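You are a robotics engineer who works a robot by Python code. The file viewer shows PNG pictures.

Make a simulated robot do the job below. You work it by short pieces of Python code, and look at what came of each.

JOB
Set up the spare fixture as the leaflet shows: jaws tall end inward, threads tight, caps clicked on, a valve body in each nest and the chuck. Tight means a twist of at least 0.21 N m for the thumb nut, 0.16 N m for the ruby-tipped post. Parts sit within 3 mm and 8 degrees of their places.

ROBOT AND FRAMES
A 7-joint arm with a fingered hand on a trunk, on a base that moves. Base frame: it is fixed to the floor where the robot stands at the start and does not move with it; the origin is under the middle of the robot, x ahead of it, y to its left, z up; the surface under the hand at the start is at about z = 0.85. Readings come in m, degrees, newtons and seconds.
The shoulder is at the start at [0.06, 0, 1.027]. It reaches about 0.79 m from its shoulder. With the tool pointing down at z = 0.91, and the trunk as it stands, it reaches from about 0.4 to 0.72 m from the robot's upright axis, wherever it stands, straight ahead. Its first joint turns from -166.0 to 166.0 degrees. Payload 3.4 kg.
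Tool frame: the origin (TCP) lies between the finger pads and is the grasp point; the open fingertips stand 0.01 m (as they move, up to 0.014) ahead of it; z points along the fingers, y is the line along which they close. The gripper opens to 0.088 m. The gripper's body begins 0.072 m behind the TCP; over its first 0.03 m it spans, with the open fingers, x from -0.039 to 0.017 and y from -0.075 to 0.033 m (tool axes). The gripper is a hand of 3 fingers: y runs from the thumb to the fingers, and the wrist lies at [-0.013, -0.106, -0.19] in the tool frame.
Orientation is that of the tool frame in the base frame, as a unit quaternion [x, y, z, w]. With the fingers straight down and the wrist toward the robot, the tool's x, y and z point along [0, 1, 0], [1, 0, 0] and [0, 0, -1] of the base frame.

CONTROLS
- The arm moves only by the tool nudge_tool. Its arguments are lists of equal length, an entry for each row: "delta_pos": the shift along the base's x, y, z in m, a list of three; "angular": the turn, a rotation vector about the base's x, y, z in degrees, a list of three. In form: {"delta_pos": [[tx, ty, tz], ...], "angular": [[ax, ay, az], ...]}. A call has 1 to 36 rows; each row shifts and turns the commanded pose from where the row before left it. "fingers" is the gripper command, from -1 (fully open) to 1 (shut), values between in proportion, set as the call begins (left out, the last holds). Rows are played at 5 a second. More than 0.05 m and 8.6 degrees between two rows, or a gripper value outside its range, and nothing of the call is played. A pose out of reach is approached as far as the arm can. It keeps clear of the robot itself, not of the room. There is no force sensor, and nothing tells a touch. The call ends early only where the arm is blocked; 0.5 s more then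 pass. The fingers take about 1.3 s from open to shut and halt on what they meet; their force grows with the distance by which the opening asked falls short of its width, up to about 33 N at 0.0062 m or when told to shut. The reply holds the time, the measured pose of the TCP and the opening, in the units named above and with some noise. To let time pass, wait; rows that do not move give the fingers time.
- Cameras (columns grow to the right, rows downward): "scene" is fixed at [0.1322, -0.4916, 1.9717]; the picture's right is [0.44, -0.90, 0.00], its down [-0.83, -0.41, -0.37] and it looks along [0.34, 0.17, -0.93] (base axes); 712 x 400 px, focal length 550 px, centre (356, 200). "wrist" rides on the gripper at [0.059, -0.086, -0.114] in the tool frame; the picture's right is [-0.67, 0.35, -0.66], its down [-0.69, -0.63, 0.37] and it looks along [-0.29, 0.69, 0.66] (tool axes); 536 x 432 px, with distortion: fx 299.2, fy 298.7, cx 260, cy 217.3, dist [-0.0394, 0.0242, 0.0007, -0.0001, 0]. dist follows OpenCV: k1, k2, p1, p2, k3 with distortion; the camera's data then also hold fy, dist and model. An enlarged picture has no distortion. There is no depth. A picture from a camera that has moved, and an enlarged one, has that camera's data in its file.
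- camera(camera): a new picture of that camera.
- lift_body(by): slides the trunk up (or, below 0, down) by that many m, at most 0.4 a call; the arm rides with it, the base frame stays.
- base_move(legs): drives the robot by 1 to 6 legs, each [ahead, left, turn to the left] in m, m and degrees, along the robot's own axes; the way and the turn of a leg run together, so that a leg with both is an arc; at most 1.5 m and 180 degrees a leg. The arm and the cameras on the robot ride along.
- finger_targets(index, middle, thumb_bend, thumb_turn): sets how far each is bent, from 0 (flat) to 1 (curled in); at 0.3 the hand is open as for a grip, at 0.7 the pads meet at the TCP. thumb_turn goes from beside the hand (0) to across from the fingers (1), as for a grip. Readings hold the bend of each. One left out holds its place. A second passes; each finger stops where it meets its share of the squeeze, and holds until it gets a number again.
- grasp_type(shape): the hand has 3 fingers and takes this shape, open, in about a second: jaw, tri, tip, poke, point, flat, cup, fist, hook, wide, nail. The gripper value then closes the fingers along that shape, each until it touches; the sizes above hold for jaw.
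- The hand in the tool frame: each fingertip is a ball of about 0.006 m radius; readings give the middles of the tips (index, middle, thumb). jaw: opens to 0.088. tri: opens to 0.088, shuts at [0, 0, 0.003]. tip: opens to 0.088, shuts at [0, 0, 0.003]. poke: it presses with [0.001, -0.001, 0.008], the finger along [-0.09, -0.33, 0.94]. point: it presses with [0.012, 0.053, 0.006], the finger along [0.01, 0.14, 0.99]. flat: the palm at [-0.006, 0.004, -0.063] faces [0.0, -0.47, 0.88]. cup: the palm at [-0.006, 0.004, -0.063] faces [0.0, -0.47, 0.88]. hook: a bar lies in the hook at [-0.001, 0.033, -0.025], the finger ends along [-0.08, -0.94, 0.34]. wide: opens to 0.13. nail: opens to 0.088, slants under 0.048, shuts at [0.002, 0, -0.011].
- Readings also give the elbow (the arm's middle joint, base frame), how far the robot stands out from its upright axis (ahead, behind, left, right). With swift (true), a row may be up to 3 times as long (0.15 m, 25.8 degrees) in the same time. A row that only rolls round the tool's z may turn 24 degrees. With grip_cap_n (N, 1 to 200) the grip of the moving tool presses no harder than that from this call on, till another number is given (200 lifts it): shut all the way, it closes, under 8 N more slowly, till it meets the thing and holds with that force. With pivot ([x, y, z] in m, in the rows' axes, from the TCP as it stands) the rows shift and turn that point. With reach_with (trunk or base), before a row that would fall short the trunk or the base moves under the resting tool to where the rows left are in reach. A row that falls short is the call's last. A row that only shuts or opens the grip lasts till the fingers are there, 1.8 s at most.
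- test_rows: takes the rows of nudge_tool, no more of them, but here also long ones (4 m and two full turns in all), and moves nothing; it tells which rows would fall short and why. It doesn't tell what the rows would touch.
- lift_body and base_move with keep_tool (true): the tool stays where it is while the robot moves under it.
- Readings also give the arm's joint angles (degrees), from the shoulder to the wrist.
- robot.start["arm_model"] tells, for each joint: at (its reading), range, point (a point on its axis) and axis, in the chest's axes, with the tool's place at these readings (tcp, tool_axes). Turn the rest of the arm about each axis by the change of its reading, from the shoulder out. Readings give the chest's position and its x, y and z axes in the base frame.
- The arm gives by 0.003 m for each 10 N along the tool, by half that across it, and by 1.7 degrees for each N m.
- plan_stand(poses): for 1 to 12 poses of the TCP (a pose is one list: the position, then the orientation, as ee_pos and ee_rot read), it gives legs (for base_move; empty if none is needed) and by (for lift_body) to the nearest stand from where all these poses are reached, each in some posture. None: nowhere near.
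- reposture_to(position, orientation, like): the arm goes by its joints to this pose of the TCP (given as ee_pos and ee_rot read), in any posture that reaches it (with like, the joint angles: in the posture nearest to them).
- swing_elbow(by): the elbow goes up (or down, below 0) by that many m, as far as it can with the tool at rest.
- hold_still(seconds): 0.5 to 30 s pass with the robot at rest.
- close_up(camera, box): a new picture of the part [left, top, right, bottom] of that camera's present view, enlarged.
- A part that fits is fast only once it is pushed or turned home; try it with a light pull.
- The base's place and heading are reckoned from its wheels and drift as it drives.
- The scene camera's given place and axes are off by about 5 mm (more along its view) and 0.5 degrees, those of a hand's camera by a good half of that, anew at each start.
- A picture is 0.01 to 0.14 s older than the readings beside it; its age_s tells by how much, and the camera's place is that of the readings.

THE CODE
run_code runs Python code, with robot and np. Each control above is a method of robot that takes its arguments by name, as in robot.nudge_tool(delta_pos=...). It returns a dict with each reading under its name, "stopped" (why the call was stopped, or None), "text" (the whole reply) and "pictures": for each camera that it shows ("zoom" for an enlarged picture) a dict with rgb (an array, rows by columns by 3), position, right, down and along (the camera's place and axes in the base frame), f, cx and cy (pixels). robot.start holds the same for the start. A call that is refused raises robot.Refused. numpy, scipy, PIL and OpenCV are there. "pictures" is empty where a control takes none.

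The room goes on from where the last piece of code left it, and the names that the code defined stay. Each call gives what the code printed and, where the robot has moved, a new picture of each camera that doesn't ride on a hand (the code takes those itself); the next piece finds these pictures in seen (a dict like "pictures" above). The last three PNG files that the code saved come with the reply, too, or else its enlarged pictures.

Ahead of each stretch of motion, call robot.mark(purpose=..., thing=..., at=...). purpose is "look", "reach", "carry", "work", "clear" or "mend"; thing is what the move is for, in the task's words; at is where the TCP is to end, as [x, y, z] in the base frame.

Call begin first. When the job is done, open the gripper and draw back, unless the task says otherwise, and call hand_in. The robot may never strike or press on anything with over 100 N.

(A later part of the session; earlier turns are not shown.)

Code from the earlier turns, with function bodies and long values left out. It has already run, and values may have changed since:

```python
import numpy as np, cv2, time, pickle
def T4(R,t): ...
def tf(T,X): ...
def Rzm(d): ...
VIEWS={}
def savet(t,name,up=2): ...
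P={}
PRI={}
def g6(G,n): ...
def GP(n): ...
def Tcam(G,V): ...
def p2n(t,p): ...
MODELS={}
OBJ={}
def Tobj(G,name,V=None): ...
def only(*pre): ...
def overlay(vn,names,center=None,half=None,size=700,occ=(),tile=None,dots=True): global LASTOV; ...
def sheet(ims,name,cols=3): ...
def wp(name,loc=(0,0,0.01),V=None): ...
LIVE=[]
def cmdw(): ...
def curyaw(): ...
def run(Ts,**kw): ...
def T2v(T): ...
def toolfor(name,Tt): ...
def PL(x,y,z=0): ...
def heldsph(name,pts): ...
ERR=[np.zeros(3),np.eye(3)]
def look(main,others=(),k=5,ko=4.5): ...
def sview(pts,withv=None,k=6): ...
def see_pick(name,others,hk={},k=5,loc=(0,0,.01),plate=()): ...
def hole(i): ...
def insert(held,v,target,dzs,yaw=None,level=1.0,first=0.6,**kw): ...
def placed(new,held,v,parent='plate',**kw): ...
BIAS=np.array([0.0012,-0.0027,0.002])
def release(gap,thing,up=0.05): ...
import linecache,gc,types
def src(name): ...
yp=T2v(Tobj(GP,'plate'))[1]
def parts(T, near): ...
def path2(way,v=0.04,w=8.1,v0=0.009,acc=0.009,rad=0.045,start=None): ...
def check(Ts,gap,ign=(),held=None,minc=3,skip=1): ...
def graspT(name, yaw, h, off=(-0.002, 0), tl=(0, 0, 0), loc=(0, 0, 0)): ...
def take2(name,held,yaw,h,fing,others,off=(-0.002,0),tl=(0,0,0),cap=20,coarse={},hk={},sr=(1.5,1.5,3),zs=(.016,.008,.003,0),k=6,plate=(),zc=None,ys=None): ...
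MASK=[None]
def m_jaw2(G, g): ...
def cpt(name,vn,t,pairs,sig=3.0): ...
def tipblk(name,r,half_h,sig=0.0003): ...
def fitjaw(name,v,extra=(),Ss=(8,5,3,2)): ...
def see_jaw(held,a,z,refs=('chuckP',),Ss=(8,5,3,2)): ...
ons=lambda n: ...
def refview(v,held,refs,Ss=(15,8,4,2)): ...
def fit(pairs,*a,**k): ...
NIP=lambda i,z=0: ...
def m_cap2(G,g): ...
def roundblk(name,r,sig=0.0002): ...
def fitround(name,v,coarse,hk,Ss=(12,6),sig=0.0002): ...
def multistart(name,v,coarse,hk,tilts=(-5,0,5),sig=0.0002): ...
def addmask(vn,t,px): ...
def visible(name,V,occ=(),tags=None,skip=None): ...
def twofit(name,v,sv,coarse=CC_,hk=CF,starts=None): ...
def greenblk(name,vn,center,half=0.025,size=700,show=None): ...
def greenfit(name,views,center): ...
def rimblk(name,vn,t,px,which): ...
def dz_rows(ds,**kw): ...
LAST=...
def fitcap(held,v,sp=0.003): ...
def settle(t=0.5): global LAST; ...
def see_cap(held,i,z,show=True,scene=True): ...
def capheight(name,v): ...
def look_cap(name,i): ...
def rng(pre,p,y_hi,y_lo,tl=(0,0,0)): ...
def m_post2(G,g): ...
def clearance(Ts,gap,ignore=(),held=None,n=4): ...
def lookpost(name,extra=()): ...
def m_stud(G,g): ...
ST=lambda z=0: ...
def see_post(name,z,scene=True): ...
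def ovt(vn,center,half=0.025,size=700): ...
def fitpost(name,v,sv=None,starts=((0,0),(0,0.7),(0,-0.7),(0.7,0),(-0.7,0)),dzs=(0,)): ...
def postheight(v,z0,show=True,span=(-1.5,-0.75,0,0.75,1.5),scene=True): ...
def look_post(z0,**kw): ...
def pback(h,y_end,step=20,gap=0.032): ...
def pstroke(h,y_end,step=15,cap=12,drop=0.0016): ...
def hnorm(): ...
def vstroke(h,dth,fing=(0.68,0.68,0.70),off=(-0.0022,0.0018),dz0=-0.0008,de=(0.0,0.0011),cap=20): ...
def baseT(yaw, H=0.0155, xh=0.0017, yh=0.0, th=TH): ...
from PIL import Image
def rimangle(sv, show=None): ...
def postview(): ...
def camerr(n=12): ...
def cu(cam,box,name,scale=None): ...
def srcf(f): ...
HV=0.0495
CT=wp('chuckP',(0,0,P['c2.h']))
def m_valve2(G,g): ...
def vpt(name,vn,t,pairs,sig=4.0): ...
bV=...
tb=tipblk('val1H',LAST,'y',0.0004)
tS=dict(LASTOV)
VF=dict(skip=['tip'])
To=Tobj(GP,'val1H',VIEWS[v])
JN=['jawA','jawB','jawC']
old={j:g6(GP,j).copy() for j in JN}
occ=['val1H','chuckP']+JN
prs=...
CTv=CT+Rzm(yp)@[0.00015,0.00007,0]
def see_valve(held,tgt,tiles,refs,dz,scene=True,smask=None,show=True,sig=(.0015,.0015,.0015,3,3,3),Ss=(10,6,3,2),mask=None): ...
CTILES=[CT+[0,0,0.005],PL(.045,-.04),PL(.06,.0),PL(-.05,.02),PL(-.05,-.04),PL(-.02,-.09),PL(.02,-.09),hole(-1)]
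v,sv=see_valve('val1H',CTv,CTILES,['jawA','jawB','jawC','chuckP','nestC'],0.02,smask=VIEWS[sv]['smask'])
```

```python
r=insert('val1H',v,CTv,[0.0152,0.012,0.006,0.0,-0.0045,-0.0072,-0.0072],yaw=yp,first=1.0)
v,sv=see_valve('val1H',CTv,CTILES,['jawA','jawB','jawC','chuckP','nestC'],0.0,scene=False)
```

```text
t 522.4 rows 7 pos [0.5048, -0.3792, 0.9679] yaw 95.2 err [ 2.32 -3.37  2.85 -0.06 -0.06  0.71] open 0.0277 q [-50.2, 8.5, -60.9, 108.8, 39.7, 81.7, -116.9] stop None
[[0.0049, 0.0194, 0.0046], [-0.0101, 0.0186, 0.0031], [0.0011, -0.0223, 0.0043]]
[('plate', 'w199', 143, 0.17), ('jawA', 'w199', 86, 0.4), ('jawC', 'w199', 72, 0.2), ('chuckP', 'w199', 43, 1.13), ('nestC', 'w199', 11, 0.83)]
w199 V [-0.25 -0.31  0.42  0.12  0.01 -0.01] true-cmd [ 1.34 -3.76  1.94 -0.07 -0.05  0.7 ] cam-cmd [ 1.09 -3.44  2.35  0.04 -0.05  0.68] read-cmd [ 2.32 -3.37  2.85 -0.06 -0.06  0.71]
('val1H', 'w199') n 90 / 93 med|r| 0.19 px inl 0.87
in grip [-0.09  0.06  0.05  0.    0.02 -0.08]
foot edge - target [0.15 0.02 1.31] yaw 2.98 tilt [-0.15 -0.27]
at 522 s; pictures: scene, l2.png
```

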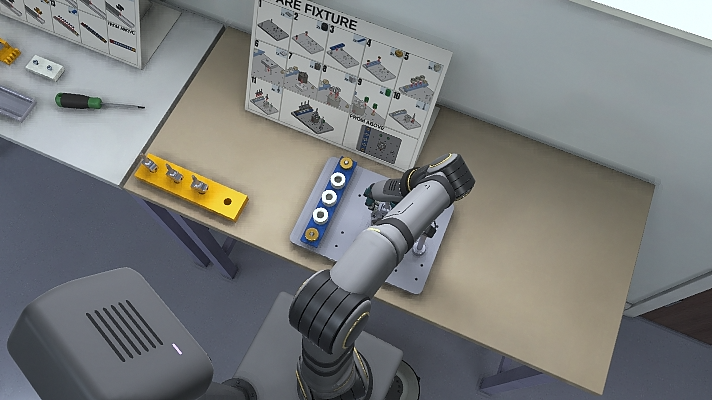

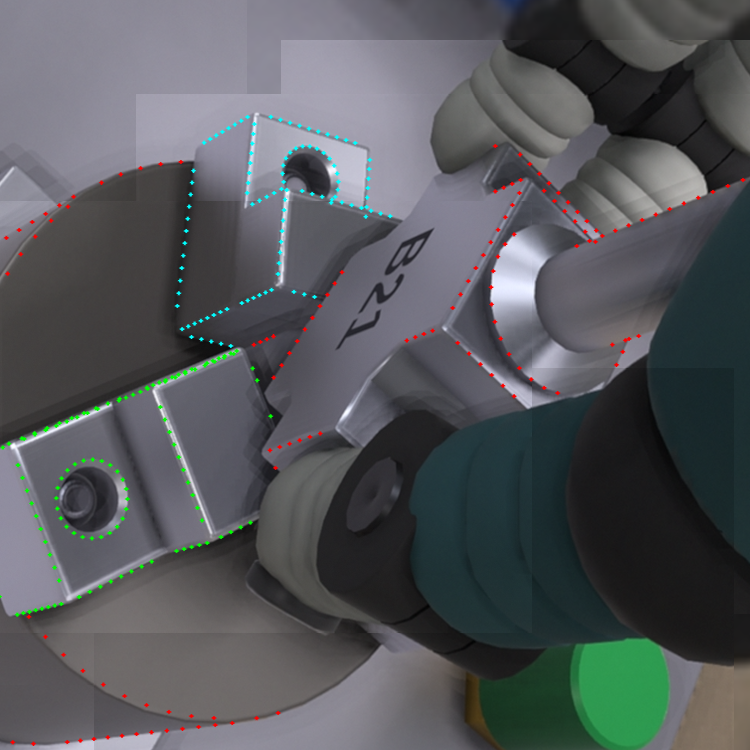

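```python
placed('valK','val1H',v,parent='plate',sr=(2,2,3))
r=release(0.042,'let go of the first valve body',up=0.07); MASKV=MASK[0]; MASK[0]=None
def see_stand(name,tgt,tiles,refs,show=True,scene=True):
    v=look(tgt+[0,0,0.03],[tgt+[0,0,0.055]]+list(tiles),k=6,ko=5); refview(v,name,refs); o=g6(GP,name).copy()
    onp=[x for x in LIVE if OBJ[x]['parent']!='table']
    prs=[(name,v,dict(skip=['tip','foot','foots'],occ=onp))]; sv=None
    if scene: sv=sview([tgt+[0,0,0.04]],v); prs.append((name,sv,dict(skip=['tip','stem','foot','foots'],occ=onp)))
    fit(prs,only(name),Ss=(12,6,3,2)); To=Tobj(GP,name); p,y,t=T2v(To)
    print('moved',np.round((g6(GP,name)-o)*[1e3,1e3,1e3,1,1,1],2),'foot edge - target',np.round((tf(To,[0,0,P['vb.zf']])-tgt)*1000,2),'yaw-yp %.2f'%(y-yp),'tilt',np.round(t,2))
    if show: sheet([overlay(w,[name],size=700,center=tgt+[0,0,0.035],half=0.036,occ=onp) for w in (v,sv) if w],'l2.png')
    return v
v=see_stand('valK',CTv,CTILES,['jawA','jawC','chuckP'])
```

```text
t 523.8 rows 1 pos [0.5049, -0.379, 0.9681] yaw 95.2 err [ 2.42 -3.17  3.05  0.18 -0.16  0.7 ] open 0.0424 q [-50.2, 8.5, -60.9, 108.7, 39.7, 81.7, -116.8] stop None
tips [[0.0046, 0.0266, 0.004], [-0.0097, 0.027, 0.0041], [0.0011, -0.0294, 0.0029]] bend [0.5, 0.5, 0.51, 1.0]
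[('plate', 'w200', 143, 0.18), ('jawA', 'w200', 90, 0.39), ('jawC', 'w200', 73, 0.27), ('chuckP', 'w200', 43, 1.14)]
w200 V [-0.23 -0.24  0.45  0.12  0.01 -0.01] true-cmd [ 1.46 -3.56  2.15 -0.07 -0.08  0.7 ] cam-cmd [ 1.23 -3.31  2.58  0.05 -0.08  0.69] read-cmd [ 2.42 -3.17  3.05  0.18 -0.16  0.7 ]
('valK', 'w200') n 114 / 127 med|r| 0.24 px inl 0.89
('valK', 's201') n 91 / 121 med|r| 0.28 px inl 0.78
moved [-0.01  0.31 -0.31 -0.19  0.14  0.33] foot edge - target [0.18 0.34 1.01] yaw-yp 0.28 tilt [-0.2   0.13]
at 524 s; pictures: scene, l2.png
```

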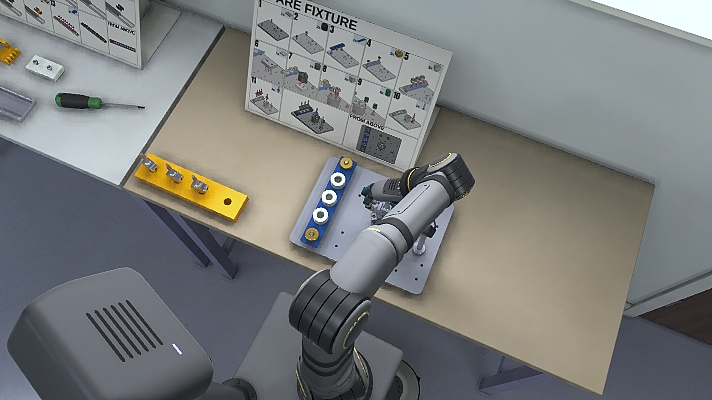

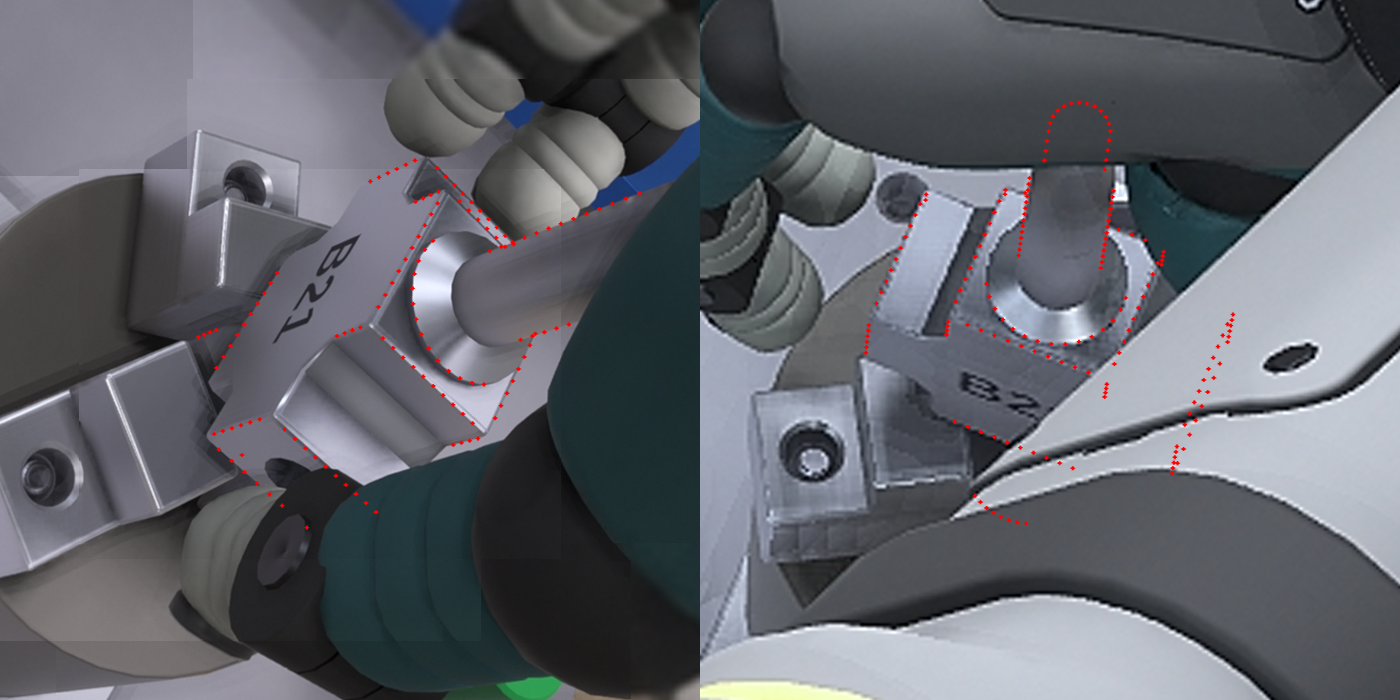

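```python
ZF=0.00725; OFFV=(-0.002,-0.0012); FV=(0.57,0.57,0.61)
def go_valve(nm,thing,ztop,do=True):
    p,y,t=parts(cmdw(),curyaw()); yv=g6(GP,nm)[5]+90; g=graspT(nm,yv,HV,OFFV)[:3,3]; up=ztop+0.035
    via=[(np.r_[p[:2],up+0.012],y,t*0.3),(np.r_[g[:2]-BIAS[:2],max(1.0,up-0.03)]+[0.0,-0.0,0],yv)]
    Ts=path2(via+[(g+[0,0,0.024]-BIAS,yv)],rad=0.035)
    print([np.round((T[:3,3]-p)*1000,1).tolist() for T in Ts[:6]]); print([np.round((T[:3,3]-g)*1000,1).tolist() for T in Ts[-5:]])
    ok=check(Ts,0.042,skip=0,minc=2.0)
    if not(ok and do): print('NOT RUN'); return None
    robot.mark(purpose='reach',thing=thing,at=list(map(float,g))); r=run(Ts+[Ts[-1]]); print(r['elbow']); return r
go_valve('val2','second valve body',CT[2]+0.094,do=False)
```

```text
[[0.0, 0.0, 8.9], [0.0, 0.0, 26.8], [0.0, 0.0, 53.7], [-1.8, 6.5, 87.9], [-11.5, 42.6, 95.0], [-21.8, 80.8, 90.8]]
[[0.1, -2.3, 110.6], [-1.2, 2.7, 75.7], [-1.2, 2.7, 48.8], [-1.2, 2.7, 30.9], [-1.2, 2.7, 22.0]]
[('valK', (0.8, 0.0, 24)), ('val3', (6.0, 17.0, 18)), ('val2', (9.8, 17.0, 24)), ('jawA', (21.5, 0.0, 24)), ('jawC', (22.3, 0.0, 0))] 0.391 0.461
18 every row is in reach
NOT RUN
at 524 s; pictures: scene
```

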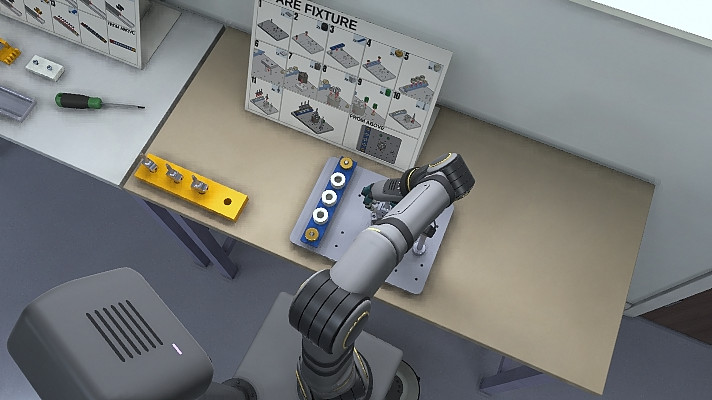

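```python
def go_valve(nm,thing,ztop,do=True):
    p,y,t=parts(cmdw(),curyaw()); yv=g6(GP,nm)[5]+90; g=graspT(nm,yv,HV,OFFV)[:3,3]; up=ztop+0.032
    via=[(np.r_[p[:2],up],y,t*0.3),(np.r_[g[:2]-BIAS[:2],max(0.992,up-0.045)],yv)]
    Ts=path2(via+[(g+[0,0,0.024]-BIAS,yv)],rad=0.035)
    print([np.round((T[:3,3]-p)*1000,1).tolist() for T in Ts[:6]]); print([np.round((T[:3,3]-g)*1000,1).tolist() for T in Ts[-5:]])
    c=clearance([T4(T[:3,:3],T[:3,3]+ERR[0]) for T in Ts],0.042,n=5); print(c); ok=check(Ts,0.042,skip=0,minc=-1) and c[0][1][0]>2
    if not(ok and do): print('NOT RUN'); return None
    robot.mark(purpose='reach',thing=thing,at=list(map(float,g))); r=run(Ts+[Ts[-1]]); print(r['elbow']); return r
if go_valve('val2','second valve body',CT[2]+0.094): v=see_pick('val2',['tray','val3'],k=4,loc=(0,0,.05))
```

```text
[[0.0, 0.0, 8.4], [0.0, 0.0, 25.3], [-0.0, 0.0, 50.6], [-3.9, 14.3, 78.7], [-13.5, 50.0, 78.8], [-23.2, 86.0, 74.6]]
[[2.4, -10.6, 102.0], [-1.2, 2.7, 72.6], [-1.2, 2.7, 47.3], [-1.2, 2.7, 30.4], [-1.2, 2.7, 22.0]]
[('valK', (4.5, 0.0, 24)), ('val3', (10.4, 17.0, 18)), ('val2', (14.1, 17.0, 24)), ('jawC', (22.2, 0.0, 0)), ('jawA', (23.7, 0.0, 24))]
[('valK', (0.4, 0.0, 24)), ('val3', (6.0, 17.0, 18)), ('val2', (9.8, 17.0, 24)), ('jawA', (21.0, 0.0, 24)), ('jawC', (21.9, 0.0, 0))] 0.39 0.453
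18 every row is in reach
t 528.4 rows 19 pos [0.3981, 0.007, 0.9226] yaw 98.8 err [ 1.14 -2.6   1.14 -0.38  0.14  0.7 ] open 0.0421 q [-74.8, 23.0, -26.4, 96.4, 52.2, 47.4, -77.8] stop None
[0.2271, -0.3101, 1.2214]
[('tray', 'w202', 46, 0.29), ('val3', 'w202', 25, 0.22), ('val2', 'w202', 97, 0.22)]
w202 V [ 0.92 -0.14  1.6   0.05 -0.04 -0.02] true-cmd [ 1.35 -3.31  1.46 -0.36  0.01  0.72] cam-cmd [ 2.25 -3.02  3.05 -0.33  0.06  0.69] read-cmd [ 1.14 -2.6   1.14 -0.38  0.14  0.7 ]
val2 shift [ 0.0617  0.2319  0.      0.      0.     -0.005 ]
at 528 s; pictures: scene, l1.png, l2.png
```

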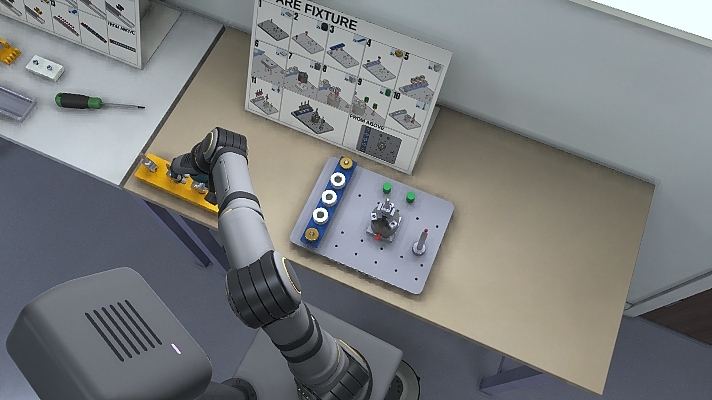

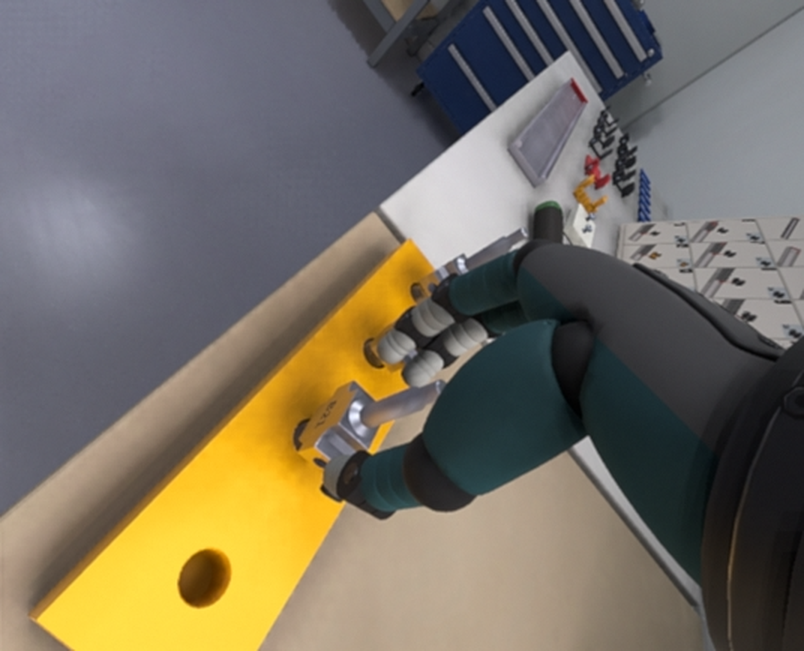

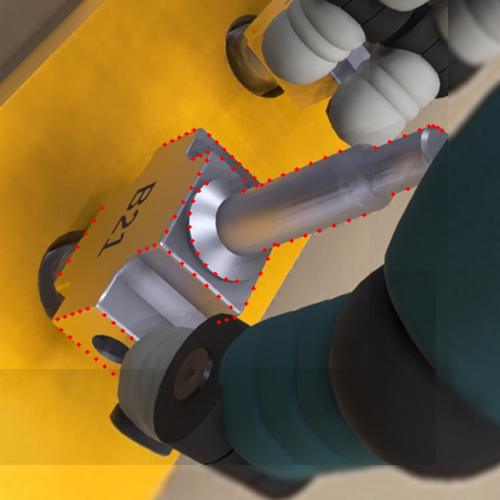

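```python
def grab_valve(nm):
    MASK[0]=None; yv=g6(GP,nm)[5]+90
    v=take2(nm,nm+'H',yv,HV-0.0005,FV,['tray'],off=OFFV,cap=15,zc=0.045,k=4,zs=(.016,.008,.003,0))
    OBJ[nm+'H']['model']='valve2'; return v
v=grab_valve('val2')
```

```text
descent [ -0.0936   0.8437 -23.9591   0.3647  -0.0136  -0.7228]
t 529.6 rows 4 pos [0.399, 0.0061, 0.9001] yaw 97.9 err [ 2.12 -4.36  2.6  -0.38 -0.17  0.5 ] open 0.0421 q [-73.5, 24.5, -24.5, 98.8, 55.5, 43.8, -81.4] stop None
t 530.7 open 0.0275 tips [[0.0052, 0.0207, 0.0029], [-0.0084, 0.0206, 0.0017], [0.0018, -0.0209, 0.0045]] bend [0.57, 0.57, 0.6, 1.0] centre [-1.45  0.3 ] 21.45
[('tray', 'w203', 42, 0.16)]
w203 V [ 0.4   1.35  0.78 -0.01  0.01 -0.01] true-cmd [ 1.85 -4.13  1.44 -0.32 -0.06  0.6 ] cam-cmd [ 2.44 -5.4   2.22 -0.33 -0.07  0.59] read-cmd [ 1.92 -4.46  2.2  -0.38 -0.05  0.5 ]
('val2c', 'w203') n 59 / 72 med|r| 0.52 px inl 0.73
moved by grip [-0.6376 -0.5881  0.      0.      0.     -1.1135]
val2H [ -0.8499  -0.8421 -48.9825   0.0762   0.0399 -90.9914]
at 531 s; pictures: scene, l1.png
```

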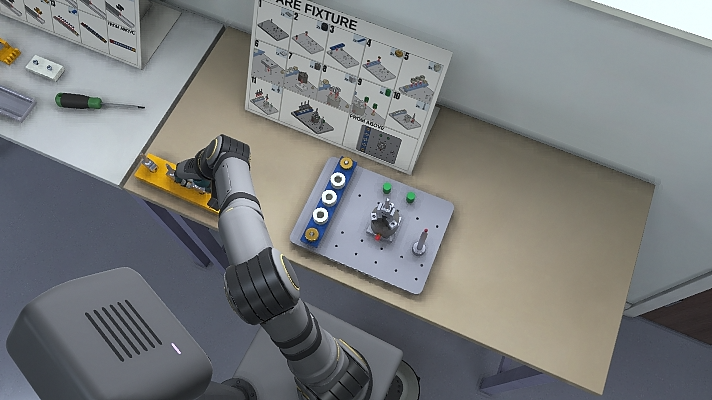

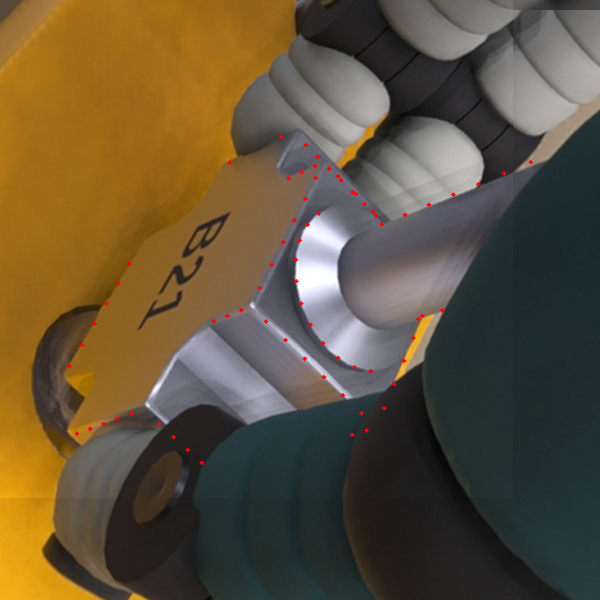

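```python
for n in ('nestA','nestB','nestC'): print(n,wp(n,(0,0,P['ne.h'])))
VS=[(0,0,0.014,0.007),(0,0,0.024,0.008),(0,0,0.045,0.019)]
def carry_valve(held,NT,thing,do=True,hov=0.007):
    p=cmdw()[:3,3]; y=curyaw(); tgt=NT+[0,0,hov-ZF]
    g,yy,tl=parts(toolfor(held,T4(Rzm(yp),tgt)),90); g=g-BIAS+[0,0.0012,0]
    via=[(p+[0,0,0.05],y),(np.r_[p[0]+0.3*(g[0]-p[0]),p[1]-0.08,0.972],y+0.3*(yy-y)),(g+[0,0.075,0.022],yy,tl),(g+[0,0,0.022],yy,tl)]
    Ts=path2(via+[(g,yy,tl)],v0=0.007,acc=0.007)
    print([np.round((T[:3,3]-p)*1000,1).tolist() for T in Ts[:5]],[np.round((T[:3,3]-g)*1000,1).tolist() for T in Ts[-5:]])
    print(clearance([T4(T[:3,:3],T[:3,3]+ERR[0]) for T in Ts[2:]],0.028,held=heldsph(held,VS),n=6)); ok=check(Ts,0.028,ign=('tray',),held=heldsph(held,VS),minc=2.0)
    if not(ok and do): print('NOT RUN'); return None
    robot.mark(purpose='carry',thing=thing,at=list(map(float,g+BIAS-[0,0,hov+0.015]))); r=run(Ts+[Ts[-1]]); print(r['fingertips'],r['elbow']); return r
NT=wp('nestA',(0,0,P['ne.h']))
if carry_valve('val2H',NT,'second valve body into the far nest'):
    v=look(NT+[0,0,0.008],[NT+[0,0,0.04],NT+[0,0,0.06],hole(0)+[0,0,.015],hole(-1)+[0,0,.015],PL(.02,.05),PL(.06,.04),PL(-.02,.05)],k=6,ko=5)
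    refview(v,'val2H',['nestA','nestB','nestC','railP']); savet(VIEWS[v]['tiles'][0],'l1.png',1.6)
    im=overlay(v,['val2H','nestA'],size=1000,center=NT+[0,0,0.028],half=0.036,occ=['val2H']); tV=dict(LASTOV); Image.fromarray(im).save('l2.png')
```

```text
nestA [ 0.4572 -0.2564  0.9129]
nestB [ 0.5008 -0.2542  0.9135]
nestC [ 0.5446 -0.2528  0.9134]
[[0.0, 0.0, 6.4], [0.0, 0.0, 19.1], [0.4, -2.0, 38.0], [3.8, -18.9, 55.6], [9.9, -48.7, 65.0]] [[-0.2, 45.8, 22.0], [0.0, 20.3, 22.0], [0.0, 2.2, 18.6], [0.0, 0.0, 6.4], [0.0, 0.0, 0.0]]
[('nestA', (9.2, 11.0, 47)), ('val3', (20.6, 0.0, 17)), ('tray', (23.0, 0.0, 47)), ('railP', (24.1, 11.0, 47)), ('nestB', (25.0, 11.0, 47)), ('nutN', (28.7, 11.0, 47))]
[('nestA', (7.8, 12.0, 47)), ('val3', (7.9, 0.0, 18)), ('railP', (22.6, 12.0, 47)), ('table', (24.7, 0.0, 47)), ('nestB', (25.5, 12.0, 47))] 0.339 0.434
14 every row is in reach
t 534.1 rows 15 pos [0.4534, -0.2568, 0.9623] yaw 95.0 err [ 1.87 -3.31  2.4  -0.19  0.23  0.83] open 0.0274 q [-63.1, -7.6, -47.8, 121.3, 35.4, 61.7, -96.3] stop None
[[0.004, 0.0196, 0.0029], [-0.0096, 0.0201, 0.002], [0.0014, -0.0218, 0.0046]] [0.1956, -0.4519, 1.2564]
[('plate', 'w204', 63, 0.25), ('nestA', 'w204', 104, 0.23), ('nestB', 'w204', 68, 1.06), ('nestC', 'w204', 187, 0.31), ('railP', 'w204', 87, 0.45)]
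w204 V [ 0.11 -0.55 -0.07 -0.05  0.04 -0.02] true-cmd [ 1.94 -5.32  2.06 -0.12  0.22  0.76] cam-cmd [ 2.01 -4.76  1.99 -0.17  0.18  0.74] read-cmd [ 1.87 -3.31  2.4  -0.19  0.23  0.83]
at 534 s; pictures: scene, l1.png, l2.png
```

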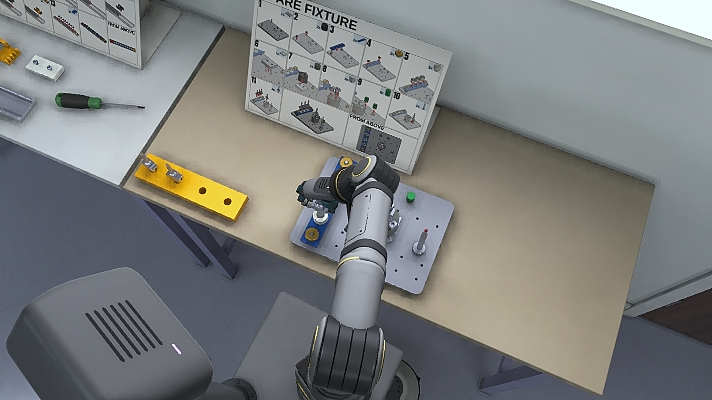

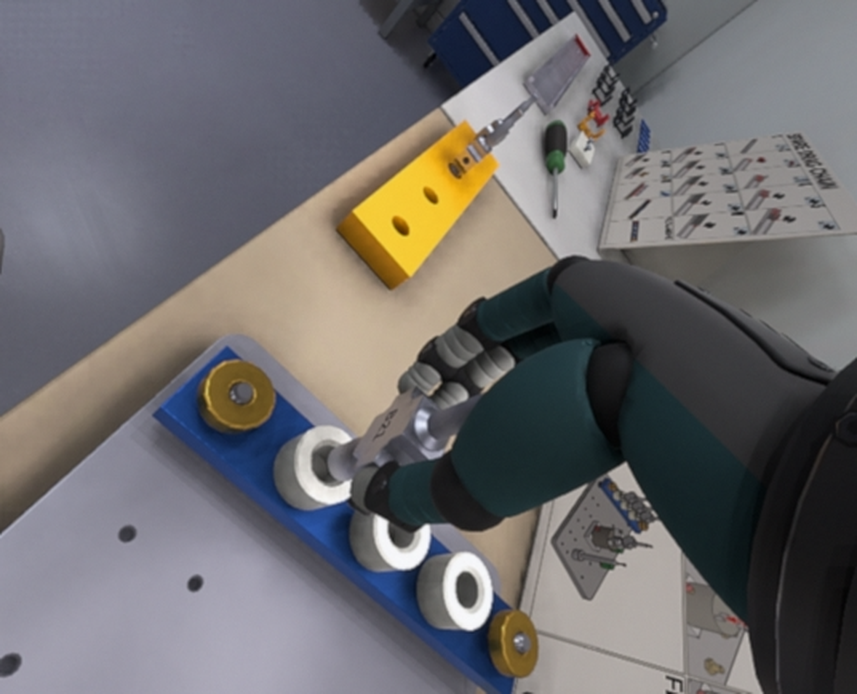

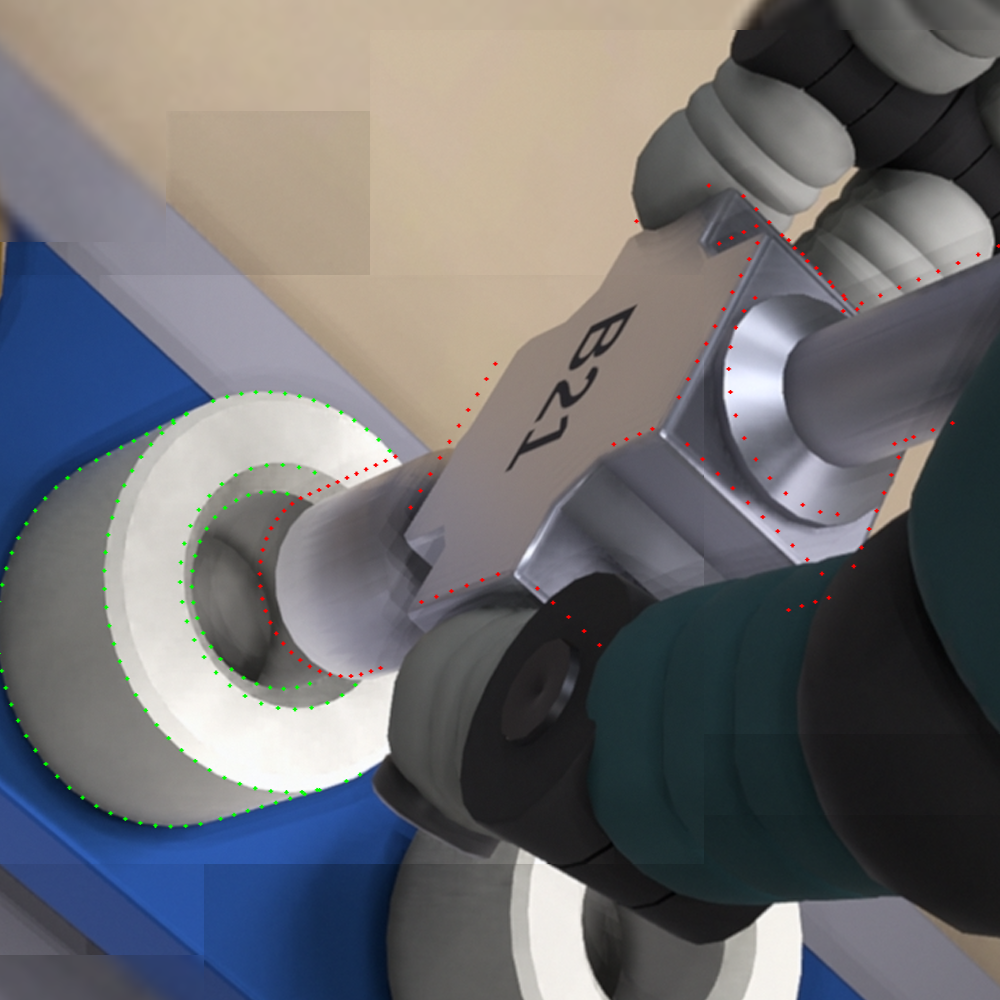

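```python
MASK[0]=MASKV; VIEWS[v]['mask']=MASKV
for j,s_ in enumerate((.003,.003,.002,4,4,4)): PRI['val2H.%d'%j]=(P['val2H.%d'%j],s_)
bV=vpt('val2H',v,tV,[((-1,'zt'),(665,433)),((1,'zt'),(768,235)),((-1,'w1'),(515,577)),((1,'w1'),(735,188)),((-1,'w0'),(410,616)),((-1,'zb'),(405,535))])
tb=tipblk('val2H',LAST,'y',0.0004)
fit([],only('val2H'),Ss=(4,),extra=[bV,tb],quiet=True); print(g6(GP,'val2H')*[1e3,1e3,1e3,1,1,1],np.round(bV(GP)*4,1),tb(GP))
sv=sview([NT+[0,0,0.03]],v); print(VIEWS[sv].keys())
prs=[('val2H',v,dict(skip=['tip'])),('val2H',sv,dict(skip=['tip','stem']))]
fit(prs,only('val2H'),Ss=(8,5,3,2),extra=[tb]); print(g6(GP,'val2H')*[1e3,1e3,1e3,1,1,1])
To=Tobj(GP,'val2H',VIEWS[v]); print(T2v(To),(tf(To,[0,0,ZF])-NT)*1000)
# bore floor
Tc=Tcam(GP,VIEWS[v])
for px in [(205,535),(235,552),(262,590),(271,630),(263,678)]:
    n=p2n(tV,np.array([px],float))[0]; d=Tc[:3,:3]@np.r_[n,1]; o=Tc[:3,3]-NT
    a=d[:2]@d[:2]; b=o[:2]@d[:2]; c=o[:2]@o[:2]-0.00765**2; s=(-b+np.sqrt(max(b*b-a*c,0)))/a; print(px,np.round((o+s*d)*1000,1))
sheet([overlay(w,['val2H','nestA'],size=750,center=NT+[0,0,0.028],half=0.036,occ=['val2H']) for w in (v,sv)],'l2.png')
```

```text
[  0.0159  -2.2972 -49.2748  -0.69    -1.0642 -91.6695] [-0.4  1.7  5.5 -3.4 -0.7  0.2 -1.3 -0.2 -1.2 -1.1 -1.1  3.4] [-0.4281]
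dict_keys(['kind', 'T0', 'tiles', 'name', 'with'])
('val2H', 'w204') n 116 / 118 med|r| 0.19 px inl 0.91
('val2H', 's205') n 117 / 138 med|r| 0.29 px inl 0.91
[  0.1301  -2.4074 -49.1681  -1.1501  -1.3949 -91.687 ]
(array([ 0.4592, -0.2569,  0.9125]), np.float64(3.0811734583624926), array([ 1.4061, -0.8827])) [ 1.923  -0.5893  6.8691]
(205, 535) [ -3.6   6.8 -15.4]
(235, 552) [ -0.6   7.6 -15.5]
(262, 590) [  3.3   6.9 -15.5]
(271, 630) [  6.    4.8 -15.4]
(263, 678) [  7.6   0.8 -14.6]
at 534 s; pictures: l2.png
```

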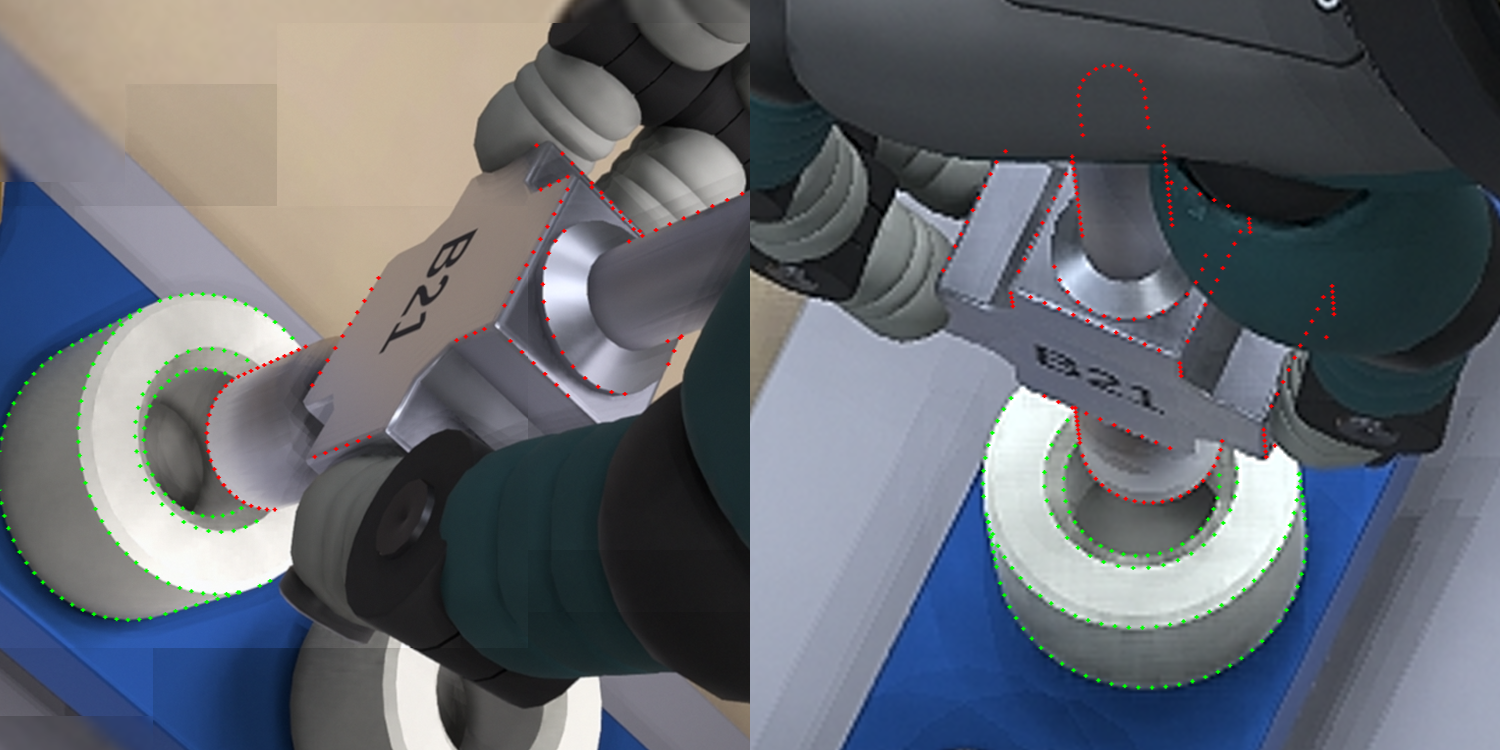

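```python
DB=0.0154
NTILES=[hole(0)+[0,0,.015],hole(-1)+[0,0,.015],hole(1)+[0,0,.015],PL(.02,.05),PL(.06,.04),PL(-.02,.05)]
def seat(held,v,NT):
    r=insert(held,v,NT-[0,0,ZF],[0.005,0.0025,0.0,-0.004,-0.009,-0.0135,-DB-0.0003,-DB-0.0003],yaw=yp,first=0.7); return r
seat('val2H',v,NT)
v,sv=see_valve('val2H',NT-[0,0,DB],NTILES,['nestA','nestC','railP'],0.0)
```

```text
t 535.9 rows 8 pos [0.4517, -0.2558, 0.9407] yaw 94.7 err [ 1.43 -3.93  3.35 -0.31  0.09  0.55] open 0.0274 q [-63.1, -4.3, -47.9, 123.0, 37.7, 59.6, -98.6] stop None
[[0.004, 0.0196, 0.0029], [-0.0096, 0.0201, 0.002], [0.0014, -0.0218, 0.0046]]
[('plate', 'w206', 60, 0.53), ('nestA', 'w206', 68, 0.53), ('nestC', 'w206', 108, 0.36), ('railP', 'w206', 79, 0.64)]
w206 V [ 0.41  0.27  1.35 -0.17  0.05  0.01] true-cmd [ 1.6  -5.22  2.31 -0.04  0.08  0.44] cam-cmd [ 2.07 -5.42  3.67 -0.21  0.02  0.45] read-cmd [ 1.43 -3.93  3.35 -0.31  0.09  0.55]
('val2H', 'w206') n 83 / 86 med|r| 0.28 px inl 0.88
('val2H', 's207') n 84 / 106 med|r| 0.40 px inl 0.94
in grip [ 0.43  0.07 -0.13  0.26 -0.13  0.2 ]
foot edge - target [-0.31  0.56  0.82] yaw 2.90 tilt [0.2  0.13]
at 536 s; pictures: scene, l2.png
```

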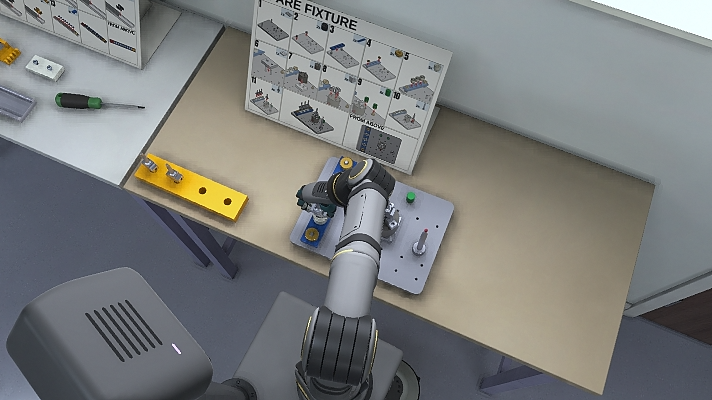

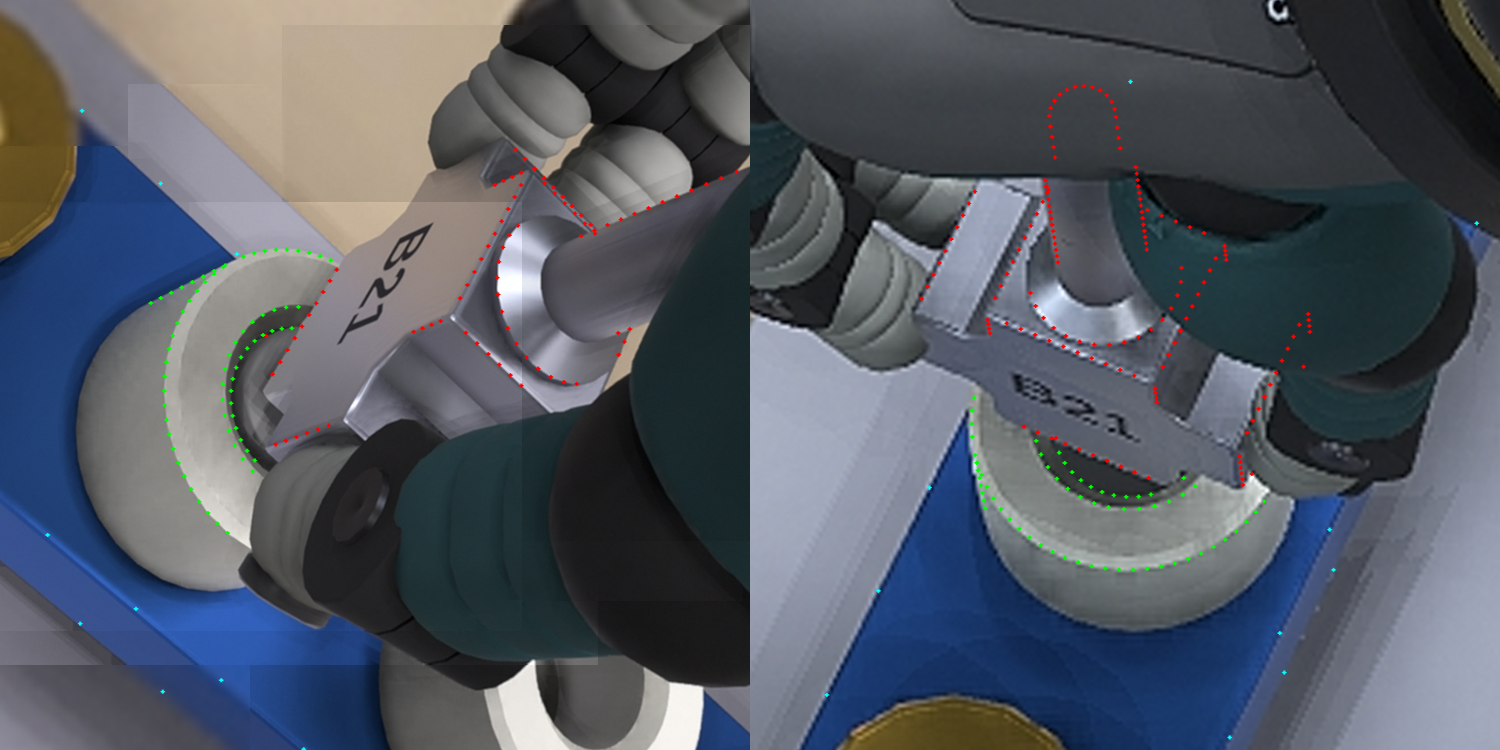

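```python
placed('valA','val2H',v,parent='plate',sr=(2,2,3))
r=release(0.042,'let go of the second valve body',up=0.07); MASK[0]=None
v=see_stand('valA',NT-[0,0,DB],NTILES,['nestA','nestC','railP'])
```

```text
t 536.6 rows 1 pos [0.4517, -0.2559, 0.9404] yaw 94.7 err [ 1.43 -4.03  3.05 -0.31  0.09  0.55] open 0.0309 q [-63.1, -4.3, -47.9, 123.0, 37.8, 59.6, -98.7] stop None
tips [[0.0052, 0.0233, 0.0033], [-0.0089, 0.0232, 0.0026], [0.0011, -0.024, 0.004]] bend [0.55, 0.55, 0.58, 1.0]
t 537.2 rows 1 pos [0.4517, -0.2558, 0.9404] yaw 94.7 err [ 1.43 -3.93  3.05 -0.31  0.09  0.55] open 0.0423 q [-63.1, -4.3, -48.0, 123.0, 37.8, 59.6, -98.7] stop None
[('plate', 'w208', 58, 0.59), ('nestA', 'w208', 77, 0.55), ('nestC', 'w208', 184, 0.37), ('railP', 'w208', 75, 0.66)]
w208 V [ 0.39  0.15  1.4  -0.17  0.05 -0.03] true-cmd [ 1.61 -5.35  1.96 -0.06  0.07  0.5 ] cam-cmd [ 2.05 -5.42  3.36 -0.22  0.01  0.48] read-cmd [ 1.43 -3.93  3.05 -0.31  0.09  0.55]
('valA', 'w208') n 114 / 124 med|r| 0.31 px inl 0.85
('valA', 's209') n 100 / 120 med|r| 0.49 px inl 0.97
moved [ 0.05 -0.01  0.05  0.14  0.13  0.38] foot edge - target [-0.25  0.55  0.87] yaw-yp 0.25 tilt [0.13 0.14]
at 537 s; pictures: scene, l2.png
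```

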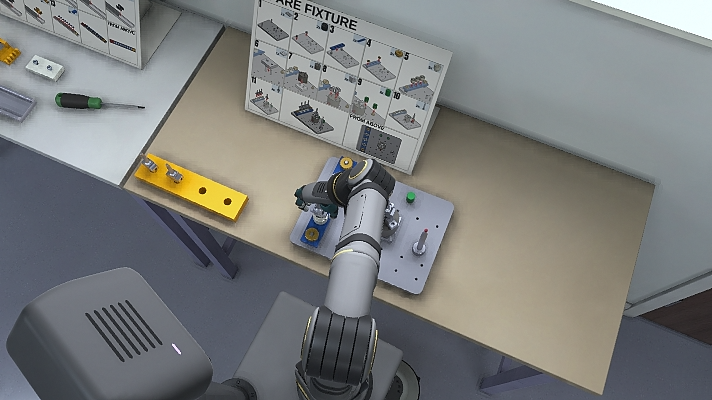

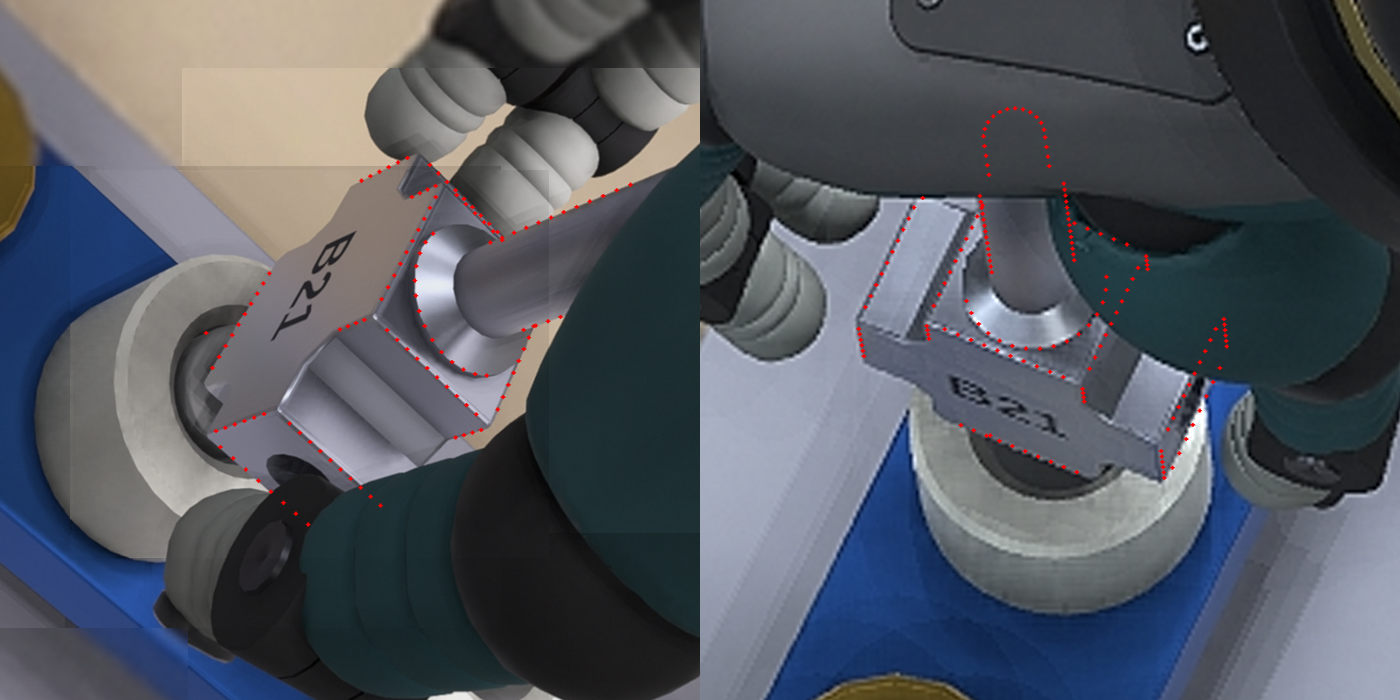

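```python
if go_valve('val3','third valve body',wp('valA',(0,0,.101))[2]): v=see_pick('val3',['tray','val4'],k=4,loc=(0,0,.05))
```

```text
[[0.0, 0.0, 8.3], [0.0, 0.0, 24.9], [0.0, 0.0, 49.7], [-2.0, 11.9, 78.9], [-8.0, 47.5, 81.5], [-14.1, 83.6, 78.0]]
[[2.8, -20.8, 94.1], [-0.9, 1.1, 71.6], [-1.2, 2.7, 46.9], [-1.2, 2.7, 30.3], [-1.2, 2.7, 22.0]]
[('valA', (3.8, 0.0, 24)), ('val4', (13.1, 15.0, 6)), ('val3', (13.4, 15.0, 12)), ('nestA', (29.6, 0.0, 12)), ('nestB', (38.7, 0.0, 12))]
[('valA', (-1.9, 0.0, 24)), ('val4', (8.7, 15.0, 6)), ('val3', (9.9, 15.0, 24)), ('nestA', (26.7, 0.0, 24)), ('tray', (39.7, 15.0, 24))] 0.336 0.484
16 every row is in reach
NOT RUN
at 537 s; pictures: scene
```

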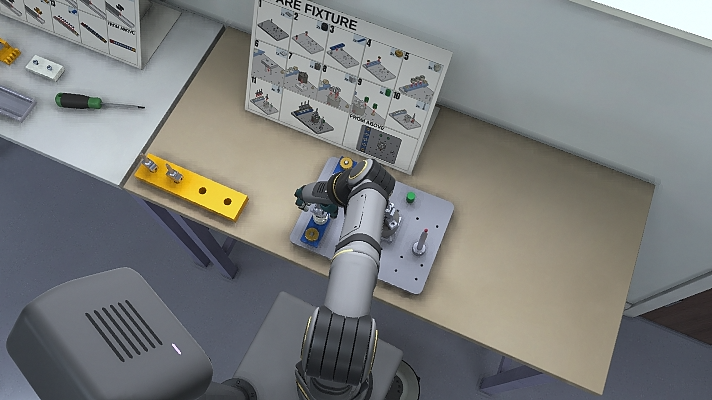

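```python
def go_valve(nm,thing,ztop,do=True):
    p,y,t=parts(cmdw(),curyaw()); yv=g6(GP,nm)[5]+90; g=graspT(nm,yv,HV,OFFV)[:3,3]; up=ztop+0.032
    via=[(np.r_[p[0],p[1]-0.002,up],y,t*0.3),(np.r_[g[:2]-BIAS[:2],max(0.992,up-0.045)],yv)]
    Ts=path2(via+[(g+[0,0,0.024]-BIAS,yv)],rad=0.035)
    c=clearance([T4(T[:3,:3],T[:3,3]+ERR[0]) for T in Ts],0.042,n=5); print(c); ok=check(Ts,0.042,skip=0,minc=-4) and c[0][1][0]>2
    if not(ok and do): print('NOT RUN'); return None
    robot.mark(purpose='reach',thing=thing,at=list(map(float,g))); r=run(Ts+[Ts[-1]]); print(r['elbow']); return r
if go_valve('val3','third valve body',wp('valA',(0,0,.101))[2]): v=see_pick('val3',['tray','val4'],k=4,loc=(0,0,.05))
```

```text
[('valA', (4.0, 0.0, 24)), ('val4', (13.1, 15.0, 6)), ('val3', (13.4, 15.0, 12)), ('nestA', (29.6, 0.0, 12)), ('nestB', (38.7, 0.0, 12))]
[('valA', (-1.7, 0.0, 24)), ('val4', (8.7, 15.0, 6)), ('val3', (9.9, 15.0, 24)), ('nestA', (26.7, 0.0, 24)), ('tray', (39.7, 15.0, 24))] 0.336 0.484
16 every row is in reach
t 541.0 rows 17 pos [0.3984, 0.0678, 0.9224] yaw 89.9 err [ 3.67 -4.14  0.92 -0.26 -0.29  0.67] open 0.042 q [-75.2, 30.7, -21.4, 84.6, 45.2, 41.3, -58.5] stop None
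[0.2325, -0.2806, 1.2054]
[('tray', 'w210', 30, 0.51), ('val4', 'w210', 55, 0.39), ('val3', 'w210', 101, 0.19)]
w210 V [-0.15  0.11  0.35  0.02 -0.01  0.02] true-cmd [ 2.28 -4.24  1.23 -0.35 -0.25  0.57] cam-cmd [ 2.15 -4.34  1.57 -0.33 -0.24  0.59] read-cmd [ 3.67 -4.14  0.92 -0.26 -0.29  0.67]
val3 shift [-0.0836  0.2572  0.      0.      0.     -0.209 ]
at 541 s; pictures: scene, l1.png, l2.png
```

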